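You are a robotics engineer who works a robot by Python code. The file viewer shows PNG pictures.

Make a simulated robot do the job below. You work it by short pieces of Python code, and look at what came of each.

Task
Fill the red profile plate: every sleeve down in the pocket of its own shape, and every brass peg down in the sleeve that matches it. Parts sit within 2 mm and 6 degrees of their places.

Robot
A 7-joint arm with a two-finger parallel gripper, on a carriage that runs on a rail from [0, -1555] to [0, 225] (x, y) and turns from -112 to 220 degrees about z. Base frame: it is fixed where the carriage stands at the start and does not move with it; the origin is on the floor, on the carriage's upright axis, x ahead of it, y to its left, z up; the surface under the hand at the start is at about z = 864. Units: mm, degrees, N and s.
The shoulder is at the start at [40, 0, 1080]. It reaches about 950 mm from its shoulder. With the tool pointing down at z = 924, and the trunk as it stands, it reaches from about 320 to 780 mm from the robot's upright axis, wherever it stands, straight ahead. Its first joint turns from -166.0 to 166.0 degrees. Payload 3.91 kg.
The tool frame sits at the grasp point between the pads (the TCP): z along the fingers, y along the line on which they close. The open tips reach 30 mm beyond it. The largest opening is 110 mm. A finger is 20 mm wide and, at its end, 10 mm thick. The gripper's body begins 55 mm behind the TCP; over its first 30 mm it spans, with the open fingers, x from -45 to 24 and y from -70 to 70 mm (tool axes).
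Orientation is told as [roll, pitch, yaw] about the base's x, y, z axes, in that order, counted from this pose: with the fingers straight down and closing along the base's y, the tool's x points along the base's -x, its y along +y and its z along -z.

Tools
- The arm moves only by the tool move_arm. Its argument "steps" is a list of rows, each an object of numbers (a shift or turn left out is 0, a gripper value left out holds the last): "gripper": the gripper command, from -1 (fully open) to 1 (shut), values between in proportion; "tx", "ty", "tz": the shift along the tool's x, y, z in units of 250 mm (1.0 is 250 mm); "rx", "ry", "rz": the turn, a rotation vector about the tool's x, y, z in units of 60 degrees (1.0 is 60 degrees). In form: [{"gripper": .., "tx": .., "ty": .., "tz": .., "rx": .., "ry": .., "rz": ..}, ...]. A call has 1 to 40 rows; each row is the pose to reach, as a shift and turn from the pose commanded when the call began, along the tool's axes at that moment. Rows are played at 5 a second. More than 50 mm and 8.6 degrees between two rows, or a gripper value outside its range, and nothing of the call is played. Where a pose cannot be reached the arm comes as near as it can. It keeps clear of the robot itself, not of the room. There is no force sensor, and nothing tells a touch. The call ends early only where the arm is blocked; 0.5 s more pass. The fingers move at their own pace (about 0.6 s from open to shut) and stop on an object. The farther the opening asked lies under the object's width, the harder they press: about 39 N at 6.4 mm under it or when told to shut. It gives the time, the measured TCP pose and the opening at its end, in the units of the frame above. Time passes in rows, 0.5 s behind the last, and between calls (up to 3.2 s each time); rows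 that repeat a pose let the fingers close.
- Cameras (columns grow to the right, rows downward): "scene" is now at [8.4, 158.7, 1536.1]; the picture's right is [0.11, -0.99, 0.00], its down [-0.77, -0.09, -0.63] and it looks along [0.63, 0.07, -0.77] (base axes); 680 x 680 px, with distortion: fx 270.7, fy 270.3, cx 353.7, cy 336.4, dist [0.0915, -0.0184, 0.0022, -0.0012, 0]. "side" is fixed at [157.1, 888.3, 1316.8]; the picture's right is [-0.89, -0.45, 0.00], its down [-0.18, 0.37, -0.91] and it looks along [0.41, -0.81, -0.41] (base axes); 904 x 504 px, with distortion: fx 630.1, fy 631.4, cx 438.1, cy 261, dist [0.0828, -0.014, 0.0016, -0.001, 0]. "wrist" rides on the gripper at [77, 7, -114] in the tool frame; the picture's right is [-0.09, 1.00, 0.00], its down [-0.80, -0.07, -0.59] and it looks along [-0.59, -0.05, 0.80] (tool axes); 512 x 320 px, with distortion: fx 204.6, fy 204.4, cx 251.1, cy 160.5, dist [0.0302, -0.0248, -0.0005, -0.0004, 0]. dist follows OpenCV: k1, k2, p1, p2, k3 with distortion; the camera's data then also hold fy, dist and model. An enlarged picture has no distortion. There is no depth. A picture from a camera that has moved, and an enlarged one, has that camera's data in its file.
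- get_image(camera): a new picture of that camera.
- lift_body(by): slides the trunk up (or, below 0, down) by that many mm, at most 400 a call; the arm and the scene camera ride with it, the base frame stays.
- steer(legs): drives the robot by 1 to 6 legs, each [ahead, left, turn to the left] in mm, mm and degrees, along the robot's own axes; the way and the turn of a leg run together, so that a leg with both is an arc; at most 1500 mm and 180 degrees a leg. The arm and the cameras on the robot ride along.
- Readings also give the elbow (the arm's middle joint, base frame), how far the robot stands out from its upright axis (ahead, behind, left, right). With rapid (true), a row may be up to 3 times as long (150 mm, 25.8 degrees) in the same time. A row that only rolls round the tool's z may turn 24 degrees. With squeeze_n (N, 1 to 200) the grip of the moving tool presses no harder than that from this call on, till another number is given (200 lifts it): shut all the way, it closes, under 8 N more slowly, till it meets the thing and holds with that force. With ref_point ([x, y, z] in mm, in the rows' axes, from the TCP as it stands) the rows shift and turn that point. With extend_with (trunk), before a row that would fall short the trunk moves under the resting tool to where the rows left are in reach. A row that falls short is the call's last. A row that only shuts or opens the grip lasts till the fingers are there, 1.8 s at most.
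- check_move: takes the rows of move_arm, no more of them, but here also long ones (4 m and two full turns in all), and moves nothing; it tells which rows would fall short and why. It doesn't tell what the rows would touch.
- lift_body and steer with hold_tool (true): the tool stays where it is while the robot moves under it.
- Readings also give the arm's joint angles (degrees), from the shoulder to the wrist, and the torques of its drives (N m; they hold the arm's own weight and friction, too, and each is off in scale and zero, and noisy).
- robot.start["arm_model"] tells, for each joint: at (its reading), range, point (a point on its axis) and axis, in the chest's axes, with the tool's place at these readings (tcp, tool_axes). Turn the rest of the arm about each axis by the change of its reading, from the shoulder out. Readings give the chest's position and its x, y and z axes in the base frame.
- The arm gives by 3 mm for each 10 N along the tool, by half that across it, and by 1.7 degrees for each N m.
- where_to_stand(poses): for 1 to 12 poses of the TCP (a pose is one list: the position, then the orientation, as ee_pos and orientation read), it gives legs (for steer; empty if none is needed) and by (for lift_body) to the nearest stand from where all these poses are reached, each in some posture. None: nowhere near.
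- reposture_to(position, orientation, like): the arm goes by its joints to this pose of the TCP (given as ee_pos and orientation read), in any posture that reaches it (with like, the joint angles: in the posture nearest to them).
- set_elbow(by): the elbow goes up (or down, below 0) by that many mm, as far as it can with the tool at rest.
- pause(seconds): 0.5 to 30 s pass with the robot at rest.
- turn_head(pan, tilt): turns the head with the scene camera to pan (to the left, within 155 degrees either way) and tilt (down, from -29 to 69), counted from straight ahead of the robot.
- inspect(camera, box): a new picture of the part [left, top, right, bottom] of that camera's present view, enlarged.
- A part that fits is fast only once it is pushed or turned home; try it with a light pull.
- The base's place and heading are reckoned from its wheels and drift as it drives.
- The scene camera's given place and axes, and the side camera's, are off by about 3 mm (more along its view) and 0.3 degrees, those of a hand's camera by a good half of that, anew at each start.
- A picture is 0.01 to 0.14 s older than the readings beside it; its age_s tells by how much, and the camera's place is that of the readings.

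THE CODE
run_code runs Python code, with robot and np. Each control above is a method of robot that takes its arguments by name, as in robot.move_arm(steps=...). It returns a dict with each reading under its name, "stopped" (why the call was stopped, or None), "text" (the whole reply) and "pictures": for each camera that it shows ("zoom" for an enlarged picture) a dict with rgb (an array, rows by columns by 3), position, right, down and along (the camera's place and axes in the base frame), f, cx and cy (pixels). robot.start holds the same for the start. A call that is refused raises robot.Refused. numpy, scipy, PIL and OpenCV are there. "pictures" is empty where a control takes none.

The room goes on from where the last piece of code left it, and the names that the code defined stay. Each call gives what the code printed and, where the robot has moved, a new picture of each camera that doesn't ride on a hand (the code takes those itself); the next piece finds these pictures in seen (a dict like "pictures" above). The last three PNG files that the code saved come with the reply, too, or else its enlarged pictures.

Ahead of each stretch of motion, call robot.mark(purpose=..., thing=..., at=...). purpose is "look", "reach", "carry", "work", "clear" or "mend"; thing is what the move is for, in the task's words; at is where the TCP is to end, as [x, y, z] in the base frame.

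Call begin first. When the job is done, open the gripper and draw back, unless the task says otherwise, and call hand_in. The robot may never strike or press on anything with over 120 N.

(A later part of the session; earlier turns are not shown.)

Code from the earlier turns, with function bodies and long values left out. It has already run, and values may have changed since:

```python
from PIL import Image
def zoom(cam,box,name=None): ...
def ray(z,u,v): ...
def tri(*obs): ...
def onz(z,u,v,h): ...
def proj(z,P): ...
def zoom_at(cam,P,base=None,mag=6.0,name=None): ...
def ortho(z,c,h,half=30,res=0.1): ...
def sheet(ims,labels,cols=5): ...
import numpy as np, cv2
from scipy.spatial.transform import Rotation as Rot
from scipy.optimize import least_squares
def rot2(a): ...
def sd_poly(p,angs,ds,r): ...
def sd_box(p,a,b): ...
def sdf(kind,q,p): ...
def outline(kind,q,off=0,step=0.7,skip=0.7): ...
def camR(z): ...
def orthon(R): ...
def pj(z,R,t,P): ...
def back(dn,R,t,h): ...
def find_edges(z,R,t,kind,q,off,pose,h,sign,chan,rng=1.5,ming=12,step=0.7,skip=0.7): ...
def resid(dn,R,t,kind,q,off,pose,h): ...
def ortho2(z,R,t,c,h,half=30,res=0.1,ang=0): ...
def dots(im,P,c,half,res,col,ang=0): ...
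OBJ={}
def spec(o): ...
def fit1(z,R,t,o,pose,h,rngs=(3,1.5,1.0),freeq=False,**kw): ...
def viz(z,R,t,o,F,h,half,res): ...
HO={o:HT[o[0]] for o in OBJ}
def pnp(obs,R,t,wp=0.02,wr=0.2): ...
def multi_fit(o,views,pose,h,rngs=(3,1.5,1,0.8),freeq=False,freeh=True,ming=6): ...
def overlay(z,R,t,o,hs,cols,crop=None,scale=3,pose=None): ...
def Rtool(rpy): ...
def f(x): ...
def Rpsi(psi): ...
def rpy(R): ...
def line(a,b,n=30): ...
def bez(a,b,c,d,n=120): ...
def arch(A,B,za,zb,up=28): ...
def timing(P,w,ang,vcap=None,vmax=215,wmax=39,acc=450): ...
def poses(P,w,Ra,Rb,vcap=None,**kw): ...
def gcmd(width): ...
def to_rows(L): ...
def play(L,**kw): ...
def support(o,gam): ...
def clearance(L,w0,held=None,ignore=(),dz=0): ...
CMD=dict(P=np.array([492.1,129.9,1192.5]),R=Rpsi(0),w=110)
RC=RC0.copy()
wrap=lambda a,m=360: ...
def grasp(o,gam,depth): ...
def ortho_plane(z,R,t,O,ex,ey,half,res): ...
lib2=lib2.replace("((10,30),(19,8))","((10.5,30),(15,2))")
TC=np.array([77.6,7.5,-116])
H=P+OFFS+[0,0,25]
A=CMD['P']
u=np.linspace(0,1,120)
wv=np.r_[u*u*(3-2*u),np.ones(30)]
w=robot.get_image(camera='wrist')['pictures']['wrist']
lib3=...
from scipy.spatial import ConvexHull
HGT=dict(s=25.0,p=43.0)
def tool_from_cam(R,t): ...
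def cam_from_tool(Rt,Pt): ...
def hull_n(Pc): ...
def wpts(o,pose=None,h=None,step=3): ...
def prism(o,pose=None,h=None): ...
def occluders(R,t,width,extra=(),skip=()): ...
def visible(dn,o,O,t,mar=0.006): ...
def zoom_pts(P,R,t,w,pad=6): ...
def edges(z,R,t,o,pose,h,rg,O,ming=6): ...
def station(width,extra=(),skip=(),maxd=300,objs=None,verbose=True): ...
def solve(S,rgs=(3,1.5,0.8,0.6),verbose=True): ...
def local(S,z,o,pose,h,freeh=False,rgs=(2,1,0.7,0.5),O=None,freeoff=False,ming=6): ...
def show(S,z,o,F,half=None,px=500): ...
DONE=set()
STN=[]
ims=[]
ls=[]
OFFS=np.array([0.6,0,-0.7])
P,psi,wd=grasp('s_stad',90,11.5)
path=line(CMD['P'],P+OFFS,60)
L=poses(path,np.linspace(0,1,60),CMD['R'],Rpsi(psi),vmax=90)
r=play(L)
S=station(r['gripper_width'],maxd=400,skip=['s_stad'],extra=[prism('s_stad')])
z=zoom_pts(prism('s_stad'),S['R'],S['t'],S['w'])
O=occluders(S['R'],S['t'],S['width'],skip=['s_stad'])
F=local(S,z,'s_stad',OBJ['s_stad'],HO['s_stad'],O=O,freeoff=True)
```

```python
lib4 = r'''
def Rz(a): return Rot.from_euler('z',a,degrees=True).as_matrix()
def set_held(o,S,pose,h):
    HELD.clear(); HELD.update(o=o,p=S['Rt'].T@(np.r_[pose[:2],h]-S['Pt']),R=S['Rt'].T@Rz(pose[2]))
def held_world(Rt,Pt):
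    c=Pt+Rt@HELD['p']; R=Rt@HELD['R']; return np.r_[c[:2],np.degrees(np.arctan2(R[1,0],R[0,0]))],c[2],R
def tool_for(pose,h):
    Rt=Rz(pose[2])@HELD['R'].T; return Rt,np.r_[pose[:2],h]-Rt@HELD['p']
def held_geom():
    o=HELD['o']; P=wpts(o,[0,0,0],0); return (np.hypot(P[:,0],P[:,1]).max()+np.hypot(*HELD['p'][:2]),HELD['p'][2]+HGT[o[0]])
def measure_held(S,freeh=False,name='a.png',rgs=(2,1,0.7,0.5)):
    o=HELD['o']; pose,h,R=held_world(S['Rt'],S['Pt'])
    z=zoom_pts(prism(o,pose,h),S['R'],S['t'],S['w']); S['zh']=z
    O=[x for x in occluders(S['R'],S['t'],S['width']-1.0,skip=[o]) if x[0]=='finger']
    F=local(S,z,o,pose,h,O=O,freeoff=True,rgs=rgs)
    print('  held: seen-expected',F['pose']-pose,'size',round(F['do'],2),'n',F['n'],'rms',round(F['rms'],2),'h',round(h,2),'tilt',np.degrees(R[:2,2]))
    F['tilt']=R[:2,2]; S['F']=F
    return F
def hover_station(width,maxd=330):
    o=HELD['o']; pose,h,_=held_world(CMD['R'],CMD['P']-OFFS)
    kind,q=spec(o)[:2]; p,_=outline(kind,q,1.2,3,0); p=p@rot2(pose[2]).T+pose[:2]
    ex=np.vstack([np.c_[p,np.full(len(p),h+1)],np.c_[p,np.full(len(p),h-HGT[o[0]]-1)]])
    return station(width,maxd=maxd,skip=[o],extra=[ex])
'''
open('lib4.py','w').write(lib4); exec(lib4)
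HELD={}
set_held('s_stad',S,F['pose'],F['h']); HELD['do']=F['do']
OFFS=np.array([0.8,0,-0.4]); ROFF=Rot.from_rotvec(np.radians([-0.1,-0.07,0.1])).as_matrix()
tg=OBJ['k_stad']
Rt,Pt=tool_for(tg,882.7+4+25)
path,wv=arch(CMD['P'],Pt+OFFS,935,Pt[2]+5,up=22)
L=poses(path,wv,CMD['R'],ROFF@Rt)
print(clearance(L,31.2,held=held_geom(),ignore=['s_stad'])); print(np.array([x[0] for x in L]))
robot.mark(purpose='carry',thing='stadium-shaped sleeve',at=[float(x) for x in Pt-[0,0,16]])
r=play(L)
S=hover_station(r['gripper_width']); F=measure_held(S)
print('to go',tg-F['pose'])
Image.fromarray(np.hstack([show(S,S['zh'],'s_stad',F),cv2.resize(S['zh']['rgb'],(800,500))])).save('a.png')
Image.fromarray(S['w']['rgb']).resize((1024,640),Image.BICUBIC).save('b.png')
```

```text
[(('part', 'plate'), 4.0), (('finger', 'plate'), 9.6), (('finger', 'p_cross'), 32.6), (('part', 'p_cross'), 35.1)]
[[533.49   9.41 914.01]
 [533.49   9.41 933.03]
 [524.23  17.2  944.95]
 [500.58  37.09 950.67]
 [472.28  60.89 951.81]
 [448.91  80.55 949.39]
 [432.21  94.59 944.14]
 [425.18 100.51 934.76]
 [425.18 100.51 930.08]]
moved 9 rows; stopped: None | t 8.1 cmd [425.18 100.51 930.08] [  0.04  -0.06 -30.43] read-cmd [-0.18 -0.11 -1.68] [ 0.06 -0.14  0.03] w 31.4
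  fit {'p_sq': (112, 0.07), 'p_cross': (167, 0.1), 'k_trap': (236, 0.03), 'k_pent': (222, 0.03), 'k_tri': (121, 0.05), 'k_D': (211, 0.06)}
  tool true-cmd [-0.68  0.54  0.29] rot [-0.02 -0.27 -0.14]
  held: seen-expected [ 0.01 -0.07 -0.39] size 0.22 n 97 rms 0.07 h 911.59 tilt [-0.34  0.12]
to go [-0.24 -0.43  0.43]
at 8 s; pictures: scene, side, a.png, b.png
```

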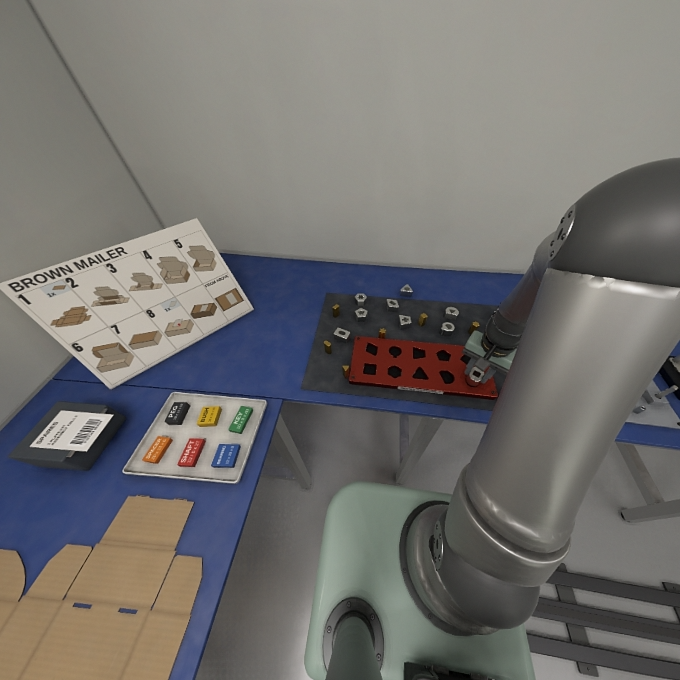

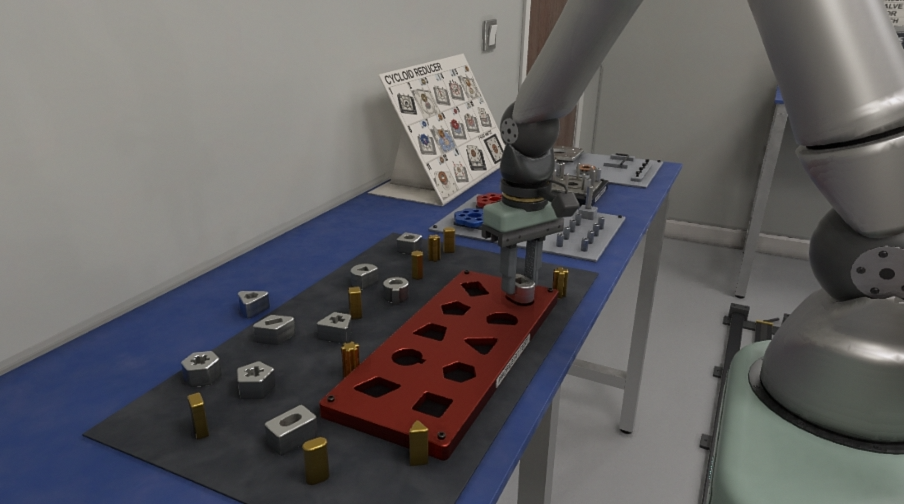

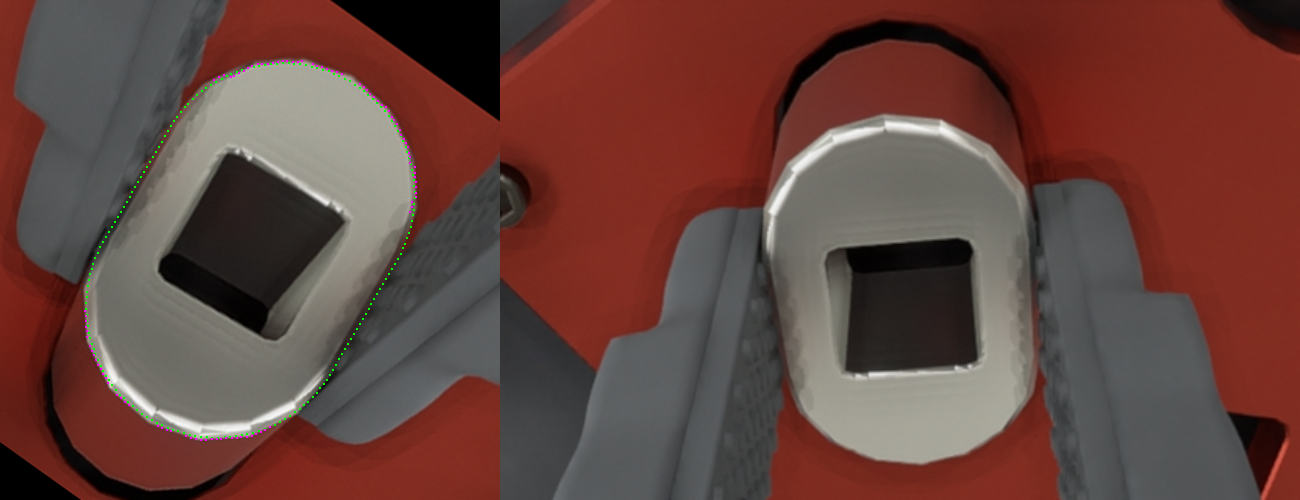

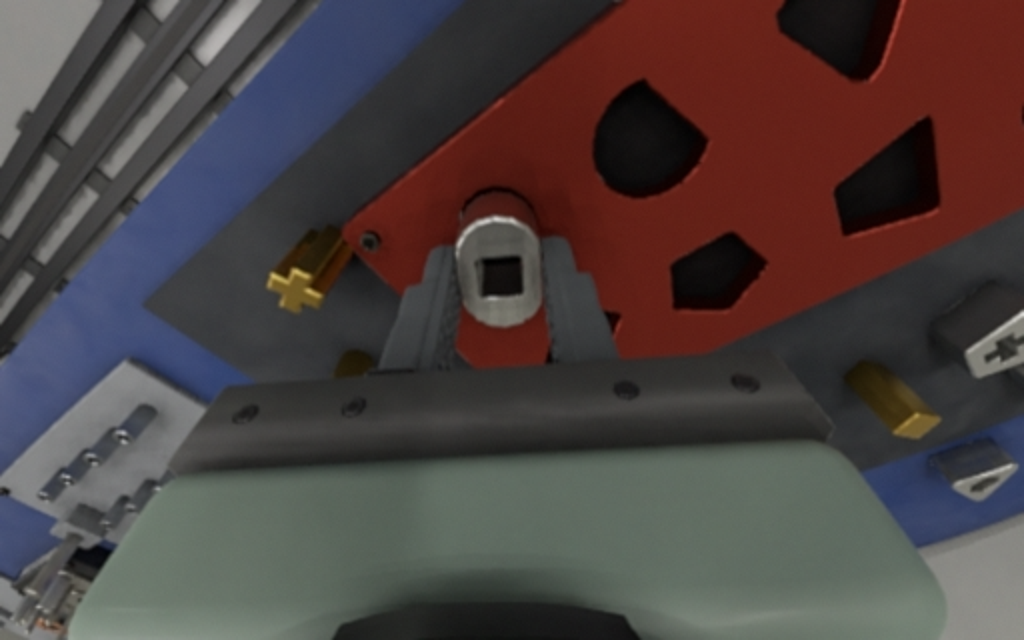

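```python
lib5 = r'''
def insert_rows(S,F,tg,h_end,gap=4,v=30):
    """rows that take out the measured error in the first millimetres and go straight down to h_end"""
    tl=F['tilt']; up=np.r_[tl,np.sqrt(1-tl@tl)]
    Rfix=Rz(wrap(tg[2]-F['pose'][2]))@Rot.from_rotvec(np.cross(up,[0,0,1])).as_matrix()
    c=np.r_[F['pose'][:2],F['h']]
    Pn=CMD['P']+(np.r_[tg[:2],F['h']]-c)+(Rfix@(S['Pt']-c)-(S['Pt']-c)); Rn=Rfix@CMD['R']
    D=F['h']-h_end; ds=[gap*0.3,gap*0.75]
    n=int(np.ceil((D-ds[-1]-1.5)/(v*0.2))); ds+=list(np.linspace(ds[-1],D-1.5,n+1)[1:])+[D]
    return [[Pn-[0,0,d],Rn,None,1] for d in ds]
'''
open('lib5.py','w').write(lib5); exec(lib5)
L=insert_rows(S,F,tg,895.7-0.6,v=22)
print(np.array([x[0] for x in L]))
r=play(L)
S=hover_station(r['gripper_width']); F=measure_held(S)
print('off',F['pose']-tg,'h',F['h'])
Image.fromarray(np.hstack([show(S,S['zh'],'s_stad',F),cv2.resize(S['zh']['rgb'],(800,500))])).save('a.png')
```

```text
[[425.05 100.04 928.88]
 [425.05 100.04 927.08]
 [425.05 100.04 923.08]
 [425.05 100.04 919.09]
 [425.05 100.04 915.09]
 [425.05 100.04 913.59]]
moved 6 rows; stopped: None | t 9.6 cmd [425.05 100.04 913.59] [ -0.03   0.3  -30.  ] read-cmd [-0.15 -0.14 -0.29] [-0.17 -0.1   0.2 ] w 31.4
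  fit {'p_sq': (114, 0.16), 'p_cross': (170, 0.14), 'k_trap': (236, 0.03), 'k_pent': (222, 0.04), 'k_tri': (129, 0.05), 'k_D': (210, 0.06)}
  tool true-cmd [-0.37  0.68  1.2 ] rot [-0.18 -0.09  0.02]
  held: seen-expected [-0.01 -0.   -0.14] size 0.14 n 108 rms 0.07 h 896.01 tilt [0.18 0.16]
off [0.22 0.15 0.41] h 896.0134551550523
at 10 s; pictures: scene, side, a.png
```

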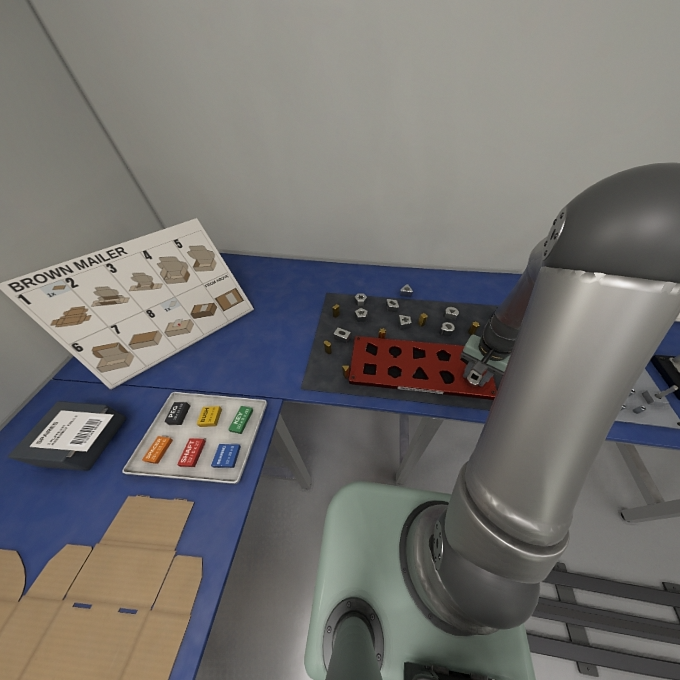

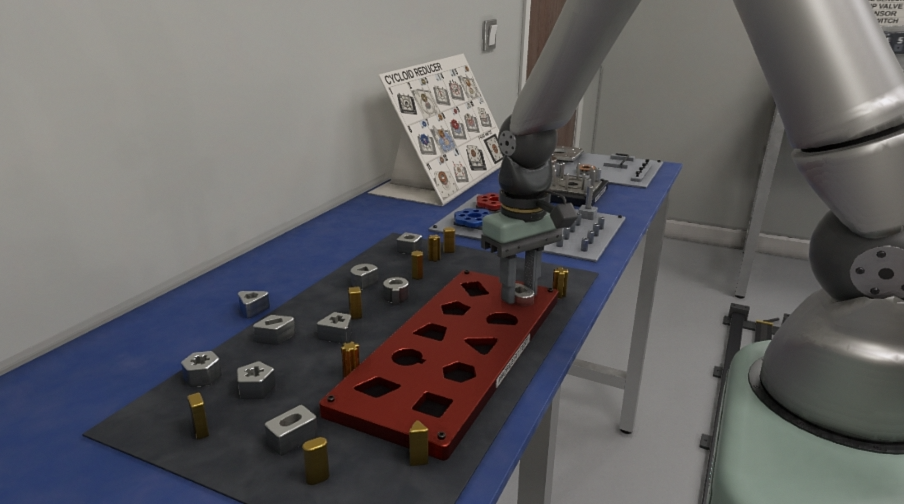

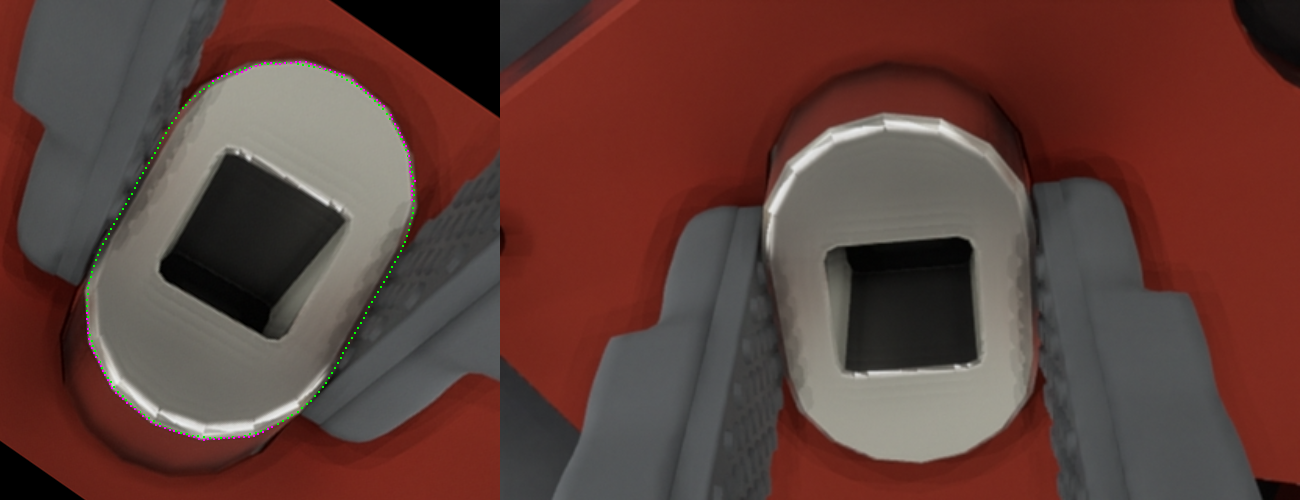

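```python
lib6 = r'''
NAME=dict(s_stad='stadium-shaped sleeve',s_sq='square sleeve',s_key='keyed round sleeve',s_D='D-shaped sleeve',s_trap='trapezoid sleeve',s_rh='rhombus sleeve',s_tri='triangular sleeve',s_pent='pentagon sleeve',s_hex='hexagon sleeve',s_rect='rectangular sleeve',
 p_tri='triangular brass peg',p_oval='oval brass peg',p_rect='rectangular brass peg',p_splA='six-tooth brass peg',p_sq='square brass peg',p_hex='hexagon brass peg',p_splB='five-tooth brass peg',p_D='D-shaped brass peg',p_rnd='round brass peg',p_cross='cross brass peg')
fl=lambda v:[round(float(x),1) for x in v]
def release(extra=11):
    o=HELD['o']; F=STN[-1]['F']; wd=STN[-1]['width']+extra
    OBJ[o]=F['pose'].copy(); HO[o]=SEAT[o[0]]
    if o[0]=='s': DONE.add('k'+o[1:])
    robot.mark(purpose='clear',thing=NAME[o],at=fl(CMD['P']))
    r=play([[CMD['P'].copy(),CMD['R'],wd,1]])
    HELD.clear(); HELD['last']=o
    return r
def plan_pick(o,gam,depth,extra=12,flip=0,zclear=None):
    P,psi,wd=grasp(o,gam,depth); psi+=flip; wd=wd+extra
    za=CMD['P'][2]+(14 if HELD['last'][0]=='s' else 18); zb=max(P[2]+depth+8,zclear or 0)
    for up in (26,34,42,50):
        path,wv=arch(CMD['P'],P+OFFS,za,zb,up=up)
        vcap=np.where(np.arange(len(path))>=150,80,215)
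        L=poses(path,wv,CMD['R'],ROFF@Rpsi(psi),vcap=vcap)
        k=[i for i,x in enumerate(L) if x[3]>0.25][0]; L[k][2]=wd
        air=[x for x in L if 0.02<x[3]<0.98]
        c=clearance(air,max(wd,CMD['w']))
        if c[0][1]>=7: break
    print('plan',o,'psi',round(psi,1),'up',up,'air',c[:2],'end',clearance(L[-4:],wd,ignore=[o])[:2])
    L.append([L[-1][0],L[-1][1],0.0,1]); return L,P
def pick(o,gam,depth,extra=12,flip=0,zclear=None):
    L,P=plan_pick(o,gam,depth,extra,flip,zclear)
    robot.mark(purpose='reach',thing=NAME[o],at=fl(P))
    r=play(L); return after_pick(o,gam,r)
def after_pick(o,gam,r):
    S=station(r['gripper_width'],maxd=400,skip=[o],extra=[prism(o)])
    set_held(o,S,OBJ[o],HO[o]); F=measure_held(S,rgs=(2.5,1.5,1,0.7,0.5))
    set_held(o,S,F['pose'],F['h'])
    print('  in tool',HELD['p'],'closing angle err',round(wrap(F['pose'][2]+gam-90-rpy(S['Rt'])[2],180),2),'width',r['gripper_width'],'expected',round(support(o,gam)[0],1))
    assert abs(r['gripper_width']-support(o,gam)[0])<2.5 and F['rms']<0.2
    return S,F
def pic(S,name):
    o=HELD['o']; Image.fromarray(np.hstack([show(S,S['zh'],o,S['F']),cv2.resize(S['zh']['rgb'],(800,500))])).save(name)
def carry(tg,gap=4):
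    o=HELD['o']; rim=882.7 if o[0]=='s' else 896.7
    Rt,Pt=tool_for(tg,rim+gap+HGT[o[0]]); hg=held_geom(); wd=STN[-1]['width']
    for za,up in ((22,24),(30,26),(38,28),(46,30),(54,32),(60,36)):
        path,wv=arch(CMD['P'],Pt+OFFS,CMD['P'][2]+za,Pt[2]+6,up=up)
        L=poses(path,wv,CMD['R'],ROFF@Rt)
        c=clearance([x for x in L if 0.004<x[3]<0.98],wd,held=hg,ignore=[o])
        if c[0][1]>=8: break
    print('plan carry',za,up,c[:2],'psi',rpy(Rt)[2].round(1),'end',clearance([[Pt+OFFS-[0,0,gap+rim-870.7],Rt,None,1]],wd+11,ignore=[o])[:3])
    assert c[0][1]>=6
    robot.mark(purpose='carry',thing=NAME[o],at=fl(Pt-[0,0,gap+rim-870.7]))
    r=play(L)
    S=hover_station(r['gripper_width']); F=measure_held(S)
    d=np.array(tg)-F['pose']; d[2]=wrap(d[2]); print('  to go',d); S['togo']=d
    return S,F
def insert(S,F,tg,v=28,over=0.6):
    o=HELD['o']; d=S['togo']
    assert np.hypot(*d[:2])<2.5 and abs(d[2])<4 and F['rms']<0.2 and F['n']>30
    r=play(insert_rows(S,F,tg,SEAT[o[0]]-over,v=v))
    S=hover_station(r['gripper_width']); F=measure_held(S)
    d=F['pose']-tg; d[2]=wrap(d[2]); print('  SEATED? off',d,'h-seat',round(F['h']-SEAT[o[0]],2))
    S['ok']=np.hypot(*d[:2])<0.9 and abs(F['h']-SEAT[o[0]])<0.9 and F['rms']<0.2
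    return S,F
'''
open('lib6.py','w').write(lib6); exec(lib6)
SEAT=dict(s=895.8,p=913.8)
OFFS=np.array([0.75,-0.1,-0.3]); ROFF=Rot.from_rotvec(np.radians([-0.05,0,0.1])).as_matrix()
release()
S,F=pick('s_sq',90,11.5); pic(S,'a.png')
```

```text
moved 1 rows; stopped: None | t 10.1 cmd [425.05 100.04 913.59] [ -0.03   0.3  -30.  ] read-cmd [ 0.35  0.16 -0.59] [-0.17 -0.1   0.2 ] w 42.5
plan s_sq psi 3.4 up 26 air [(('finger', 'p_splB'), 7.9), (('finger', 'p_D'), 9.2)] end [(('finger', 'p_splB'), 19.3), (('finger', 'p_D'), 34.7)]
moved 13 rows; stopped: None | t 13.6 cmd [679.04 -23.03 906.6 ] [-0.05  0.    3.48] read-cmd [ 0.16 -0.17  0.1 ] [ 0.05 -0.   -0.08] w 34.3
  fit {'s_D': (151, 0.13), 'p_hex': (122, 0.13), 'p_splB': (136, 0.13), 'p_D': (146, 0.1)}
  tool true-cmd [-1.31 -0.91  1.19] rot [-0.08 -0.2  -0.16]
  held: seen-expected [ 0.84 -1.1   0.1 ] size 0.26 n 108 rms 0.01 h 887.6 tilt [-0. -0.]
  in tool [-1.33 -0.12 20.2 ] closing angle err 0.15 width 34.3 expected 35.0
at 14 s; pictures: scene, side, a.png
```

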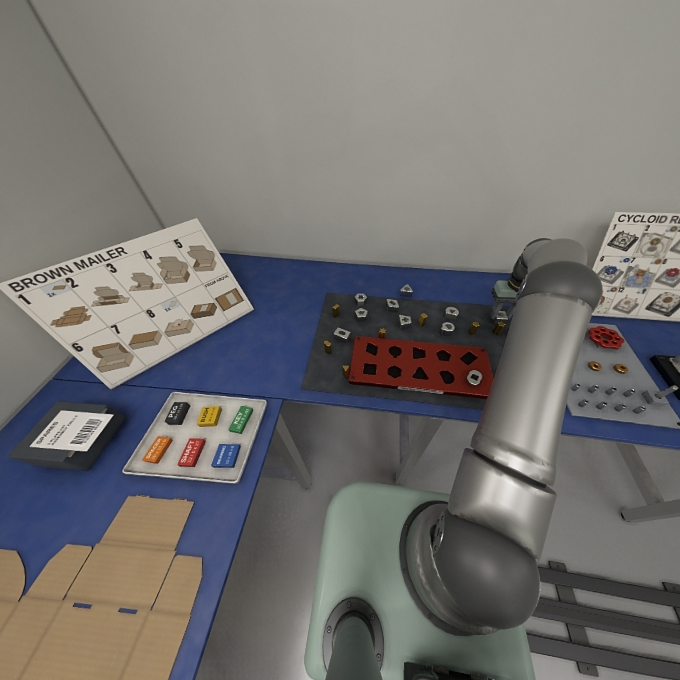

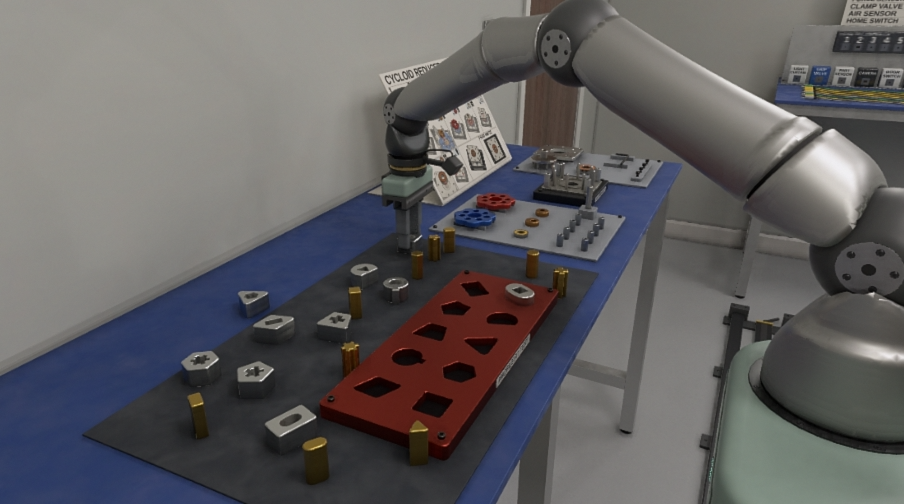

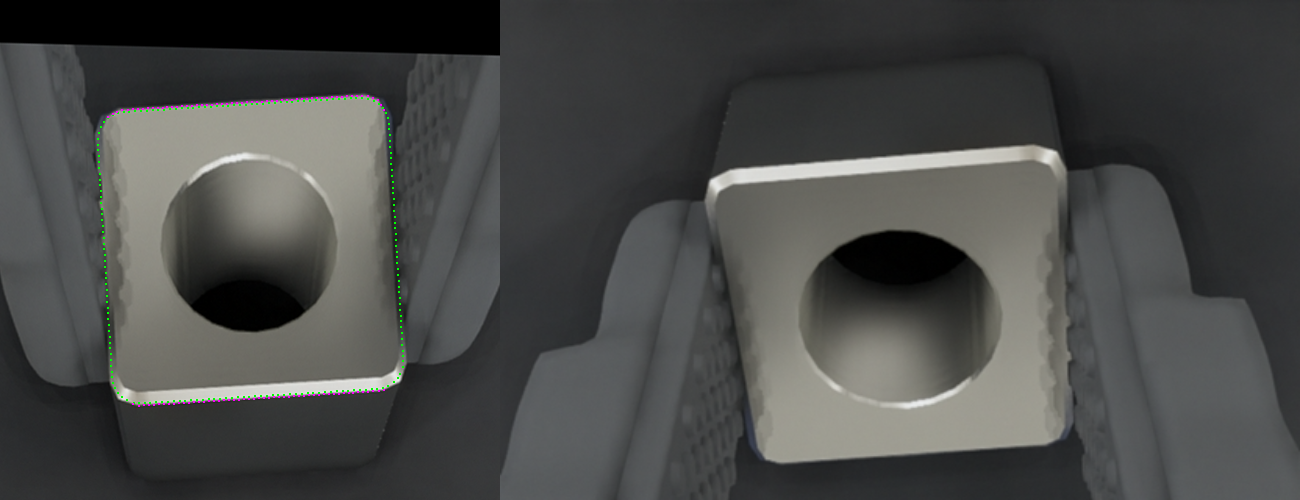

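```python
lib7 = r'''
def solve(S,rgs=(3,1.5,0.8,0.6),verbose=True):
    R,t=S['R'],S['t']; Rp=ROFF.T@S['Rc']; Pp=S['P']-OFFS
    for rg in rgs:
        O=occluders(R,t,S['width'],S['extra'],S['skip'])
        E={o:edges(z,R,t,o,OBJ[o],HO[o],rg,O)[0] for o,z in S['Z'].items()}; E={o:e for o,e in E.items() if len(e)>25}
        wt={o:1/((0.04 if o[0]=='k' else SIG.get(o,0.2))*np.sqrt(max(len(E[o]),100)/3)) for o in E}; R0,t0=R,t; names=list(E); fs=max(0.1,rg/6)
        def f(x):
            R2=Rot.from_rotvec(np.radians(x[3:6])).as_matrix()@R0; t2=t0+x[:3]; out=[]
            for i,o in enumerate(names):
                kind,q,off=spec(o)[:3]; e=resid(E[o],R2,t2,kind,q,off+x[6+i],OBJ[o],HO[o])
                out.append(wt[o]*e/(1+(e/fs)**2)**0.25)
            Rt,Pt=tool_from_cam(R2,t2)
            return np.concatenate(out+[(Pt-Pp)/[0.7,0.7,0.5],np.degrees(Rot.from_matrix(Rt@Rp.T).as_rotvec())/0.2,x[6:]/0.15])
        s=least_squares(f,np.zeros(6+len(names)))
        R=Rot.from_rotvec(np.radians(s.x[3:6])).as_matrix()@R0; t=t0+s.x[:3]
    S['R'],S['t'],S['E'],S['O']=R,t,E,O; S['Rt'],S['Pt']=tool_from_cam(R,t)
    if verbose:
        print('  fit',{o:(len(E[o]),round(float(np.median(np.abs(resid(E[o],R,t,*spec(o)[:2],spec(o)[2]+s.x[6+i],OBJ[o],HO[o])))),2),round(float(s.x[6+i]),2)) for i,o in enumerate(names)})
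        print('  tool true-cmd',S['Pt']-S['P'],'rot',np.degrees(Rot.from_matrix(S['Rt']@S['Rc'].T).as_rotvec()))
'''
open('lib7.py','w').write(lib7); exec(lib7); SIG={}
solve(S)
o='s_sq'
set_held(o,S,OBJ[o],HO[o]); F=measure_held(S,rgs=(2.5,1.5,1,0.7,0.5)); set_held(o,S,F['pose'],F['h']); print(HELD['p'])
```

```text
fit {'s_D': (150, 0.12, 0.06), 'p_hex': (129, 0.05, 0.03), 'p_splB': (126, 0.08, -0.01), 'p_D': (136, 0.08, -0.02)}
  tool true-cmd [-1.05 -0.78  0.47] rot [ 0.11 -0.   -0.09]
  held: seen-expected [ 0.61 -0.79  0.05] size 0.13 n 107 rms 0.01 h 887.6 tilt [-0. -0.]
[-0.91  0.01 19.47]
at 14 s; pictures: 202_zoom.png
```

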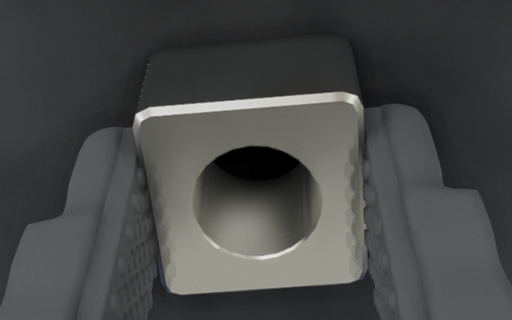

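```python
tg=OBJ['k_sq'].copy()
S,F=carry(tg); pic(S,'a.png')
S,F=insert(S,F,tg); pic(S,'b.png'); print(S['ok'])
```

```text
plan carry 38 28 [(('part', 'p_splB'), 8.3), (('part', 'p_hex'), 10.1)] psi -0.0 end [(('finger', 'plate'), 2.4), (('finger', 'p_tri'), 21.0)]
moved 17 rows; stopped: None | t 17.6 cmd [424.24 380.27 930.87] [ 0.01 -0.01  0.06] read-cmd [ 1.56 -1.07 -0.57] [-0.01  0.01 -0.06] w 34.3
  fit {'p_tri': (114, 0.18, -0.01), 'k_rh': (119, 0.02, 0.02), 'k_trap': (105, 0.08, 0.01), 'k_pent': (121, 0.02, -0.12), 'k_hex': (220, 0.03, 0.01), 'k_tri': (223, 0.04, 0.07), 'k_D': (126, 0.05, 0.03)}
  tool true-cmd [-0.41  0.14  0.19] rot [ 0.18  0.08 -0.12]
  held: seen-expected [-0.03 -0.01 -0.05] size 0.09 n 108 rms 0.01 h 911.58 tilt [ 0.08 -0.13]
  to go [-0.28 -0.08  0.07]
moved 6 rows; stopped: None | t 19.0 cmd [423.92 380.23 914.48] [-0.12 -0.09  0.13] read-cmd [ 0.38 -0.23  0.82] [ 0.12  0.19 -0.13] w 34.3
  fit {'p_tri': (142, 0.2, -0.05), 'k_pent': (140, 0.03, -0.1), 'k_hex': (220, 0.04, -0.03), 'k_tri': (224, 0.03, 0.05), 'k_D': (74, 0.04, 0.01)}
  tool true-cmd [-0.49 -0.14  0.78] rot [ 0.26  0.15 -0.2 ]
  held: seen-expected [-0.01 -0.02 -0.04] size 0.1 n 108 rms 0.01 h 895.79 tilt [ 0.06 -0.08]
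  SEATED? off [-0.09 -0.27 -0.06] h-seat -0.01
True
at 19 s; pictures: scene, side, a.png, b.png
```

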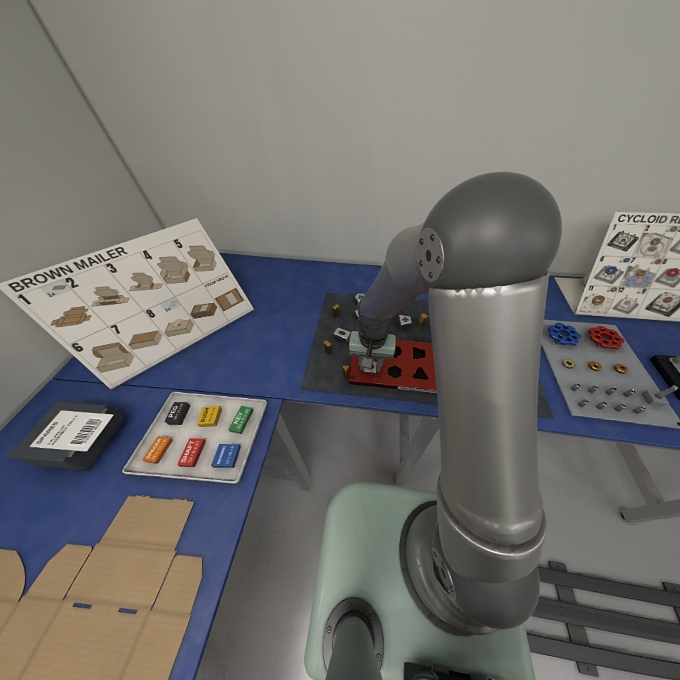

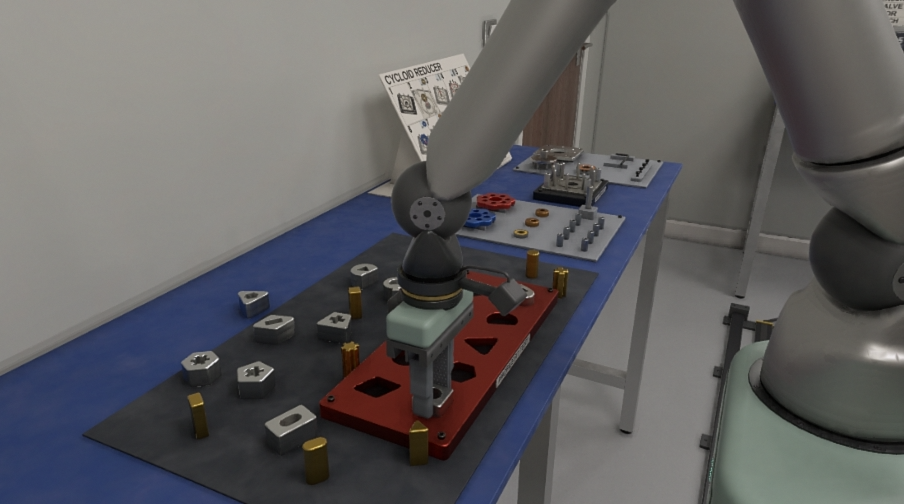

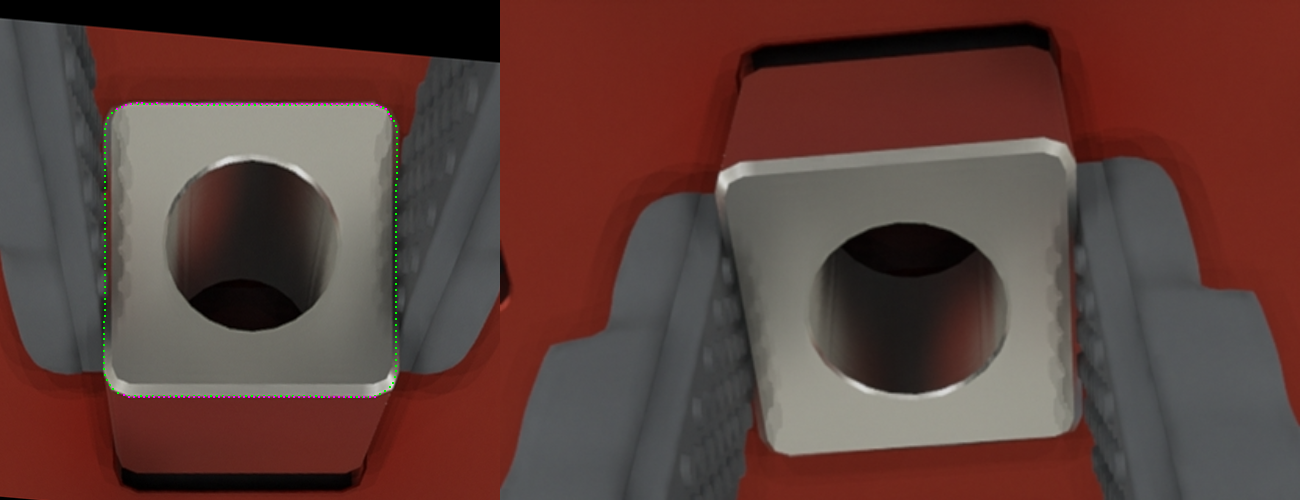

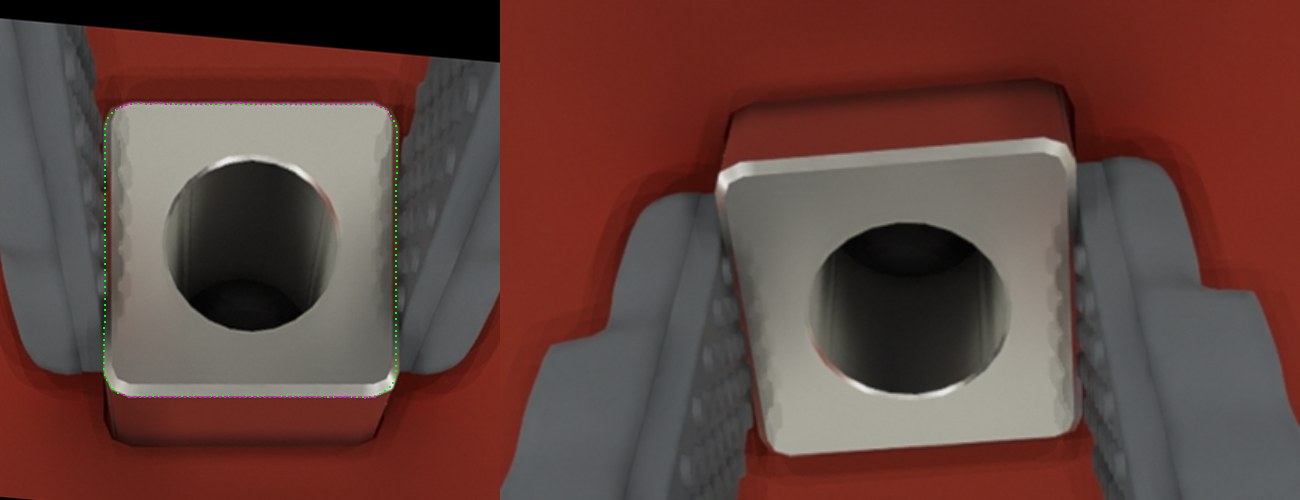

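```python
OFFS=np.array([0.65,-0.05,-0.3]); ROFF=Rot.from_rotvec(np.radians([-0.1,0,0.1])).as_matrix()
HOLEPIC={'stad':STN[1],'sq':STN[-1]}
release()
S,F=pick('s_rect',0,11.5,extra=8); pic(S,'a.png')
```

```text
moved 1 rows; stopped: None | t 19.6 cmd [423.92 380.23 914.48] [-0.12 -0.09  0.13] read-cmd [ 0.38 -0.23  0.82] [ 0.12  0.19 -0.13] w 45.3
plan s_rect psi -19.5 up 26 air [(('finger', 's_sq'), 11.9), (('finger', 'p_tri'), 17.5)] end [(('finger', 'plate'), 2.8), (('finger', 'p_oval'), 42.5)]
moved 10 rows; stopped: None | t 22.7 cmd [543.31 476.66 906.6 ] [ -0.09  -0.03 -19.37] read-cmd [ 0.69 -0.36 -0.1 ] [-0.11 -0.27 -0.03] w 45.1
  fit {'p_oval': (128, 0.09, 0.01), 'k_rh': (230, 0.02, 0.04), 'k_key': (157, 0.04, 0.0), 'k_trap': (71, 0.03, 0.02)}
  tool true-cmd [0.21 0.26 0.36] rot [-0.06 -0.13 -0.24]
  held: seen-expected [-0.01  0.06 -0.04] size 0.16 n 132 rms 0.02 h 887.6 tilt [-0.  0.]
  in tool [ 0.83 -0.4  19.36] closing angle err 0.1 width 45.1 expected 45.5
at 23 s; pictures: scene, side, a.png
```

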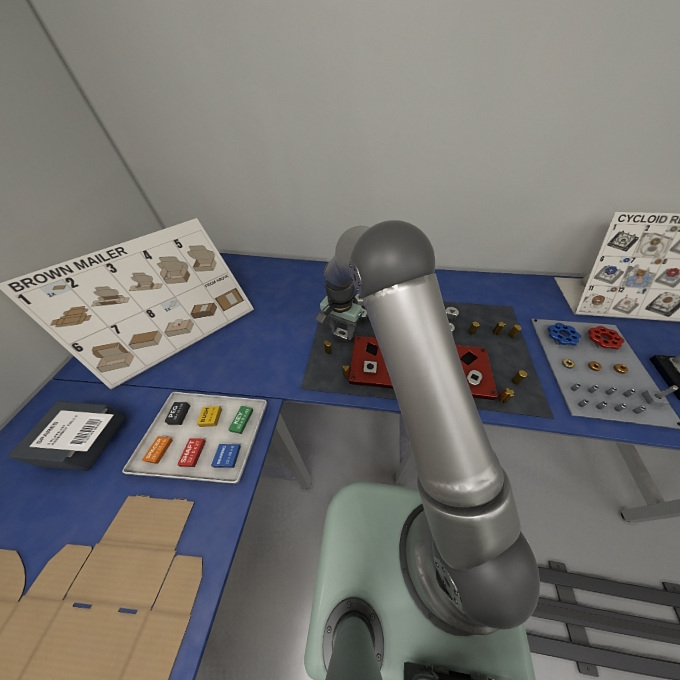

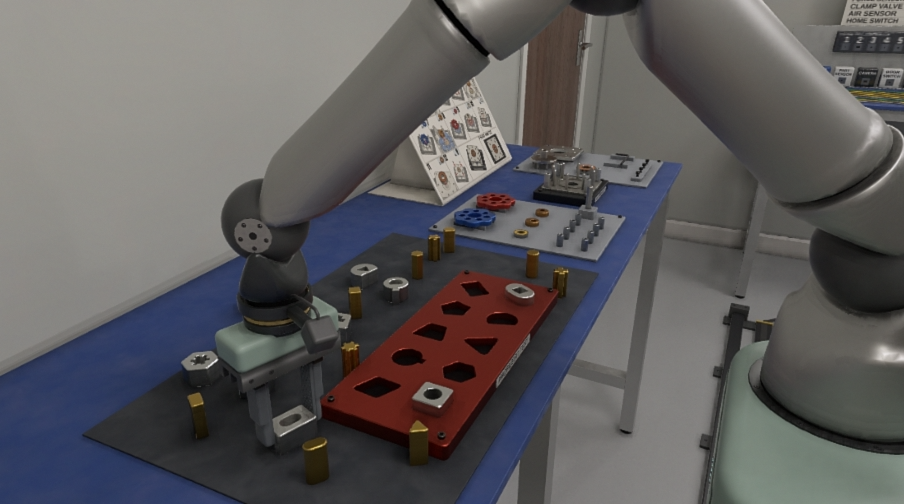

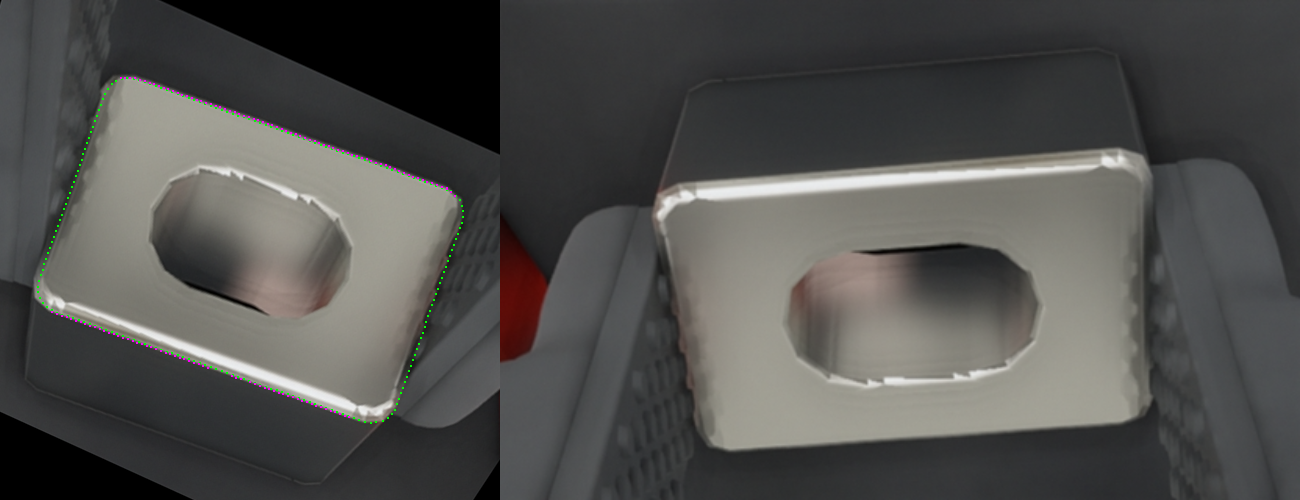

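```python
lib8 = r'''
def measure_held(S,rgs=(2,1,0.7,0.5),new=True):
    o=HELD['o']; pose0,h,Rw=held_world(S['Rt'],S['Pt']); R,t=S['R'],S['t']
    if new or 'zh' not in S: S['zh']=zoom_pts(prism(o,pose0,h),R,t,S['w'])
    z=S['zh']; kind,q,off=spec(o)[:3]; pose=pose0.copy(); do=0.0; ey=S['Rt'][:2,1]
    for rg in rgs:
        dn,nn=edges(z,R,t,o,pose,h,rg,[],4)
        T=(np.c_[back(dn,R,t,h),np.full(len(dn),h)]-S['Pt'])@S['Rt']
        keep=~((np.abs(T[:,0])<11.5)&(np.abs(T[:,1])>S['width']/2-(2.5 if o[0]=='s' else 1.5)))
        dn,nn=dn[keep],nn[keep]; p0=pose.copy()
        def f(x):
            c=x[:2]+rot2(x[2])@HELD.get('c',np.zeros(2))
            yy=(np.r_[c,h]-S['Pt'])@S['Rt'][:,1]
            return np.r_[resid(dn,R,t,kind,q,off+x[3],x[:3],h),(x[2]-p0[2])*0.02,x[3]*0.1,(yy+0.1)*HELD.get('wy',0)]
        s=least_squares(f,np.r_[pose,0],loss='soft_l1',f_scale=0.1); pose=s.x[:3]; do=s.x[3]
    res=s.fun[:-3]
    F=dict(pose=pose,h=h,dn=dn,nn=nn,n=len(dn),rms=float(np.median(np.abs(res))),do=do,res=res,tilt=Rw[:2,2]); S['F']=F
    print('  held: seen-expected',pose-pose0,'size',round(do,2),'n',F['n'],'rms',round(F['rms'],2),'h',round(h,2),'tilt',np.degrees(Rw[:2,2]))
    return F
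'''
open('lib8.py','w').write(lib8); exec(lib8)
F=measure_held(S,new=False); set_held('s_rect',S,F['pose'],F['h']); print(HELD['p'])
Fh=local(S,S['zh'],'h_rect',F['pose'],F['h']+0.3,O=[],freeoff=True,ming=3); print('hole',(Fh['pose'][:2]-F['pose'][:2])@S['Rt'][:2,:2],Fh['pose'][2]-F['pose'][2],Fh['do'],Fh['rms'])
tg=OBJ['k_rect'].copy(); tg[2]=135
S,F=carry(tg); pic(S,'a.png')
S,F=insert(S,F,tg); pic(S,'b.png'); print(S['ok'])
```

```text
held: seen-expected [0.14 0.39 0.  ] size 0.15 n 157 rms 0.02 h 887.6 tilt [-0.  0.]
[ 0.83  0.02 19.36]
hole [-0.49 -0.24] 0.0019998651886083962 0.000235839878361445 0.09834358555817901
plan carry 38 28 [(('part', 'p_splA'), 12.3), (('part', 'plate'), 18.9)] psi 44.9 end [(('finger', 'plate'), 2.3), (('finger', 's_stad'), 24.0), (('finger', 'p_hex'), 68.5)]
moved 15 rows; stopped: None | t 26.2 cmd [497.58 100.9  930.76] [-0.18 -0.1  45.  ] read-cmd [ 0.02 -0.9  -0.96] [-0.22  0.2  -0.2 ] w 45.1
  fit {'s_stad': (189, 0.29, -0.01), 'p_splB': (80, 0.29, 0.01), 'k_hex': (133, 0.02, -0.02), 'k_tri': (194, 0.03, -0.02), 'k_D': (209, 0.04, 0.07)}
  tool true-cmd [-1.14 -0.96  0.06] rot [-0.15 -0.   -0.27]
  held: seen-expected [ 0.26 -0.26  0.13] size 0.11 n 157 rms 0.03 h 911.46 tilt [0.   0.25]
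  to go [0.23 1.35 0.04]
moved 6 rows; stopped: None | t 27.8 cmd [497.82 102.17 914.5 ] [-0.01 -0.28 45.04] read-cmd [ 0.68 -1.47 -0.1 ] [ 0.01  0.18 -0.24] w 45.1
  fit {'s_stad': (187, 0.24, -0.02), 'p_splB': (57, 0.48, 0.01), 'k_hex': (180, 0.02, -0.09), 'k_tri': (182, 0.03, -0.02), 'k_D': (212, 0.04, 0.04)}
  tool true-cmd [-0.51 -0.69  0.41] rot [ 0.15  0.15 -0.36]
  held: seen-expected [ 0.12 -0.19 -0.19] size 0.15 n 153 rms 0.03 h 895.55 tilt [ 0.15 -0.3 ]
  SEATED? off [ 0.44  0.43 -0.41] h-seat -0.25
True
at 28 s; pictures: scene, side, a.png, b.png
```

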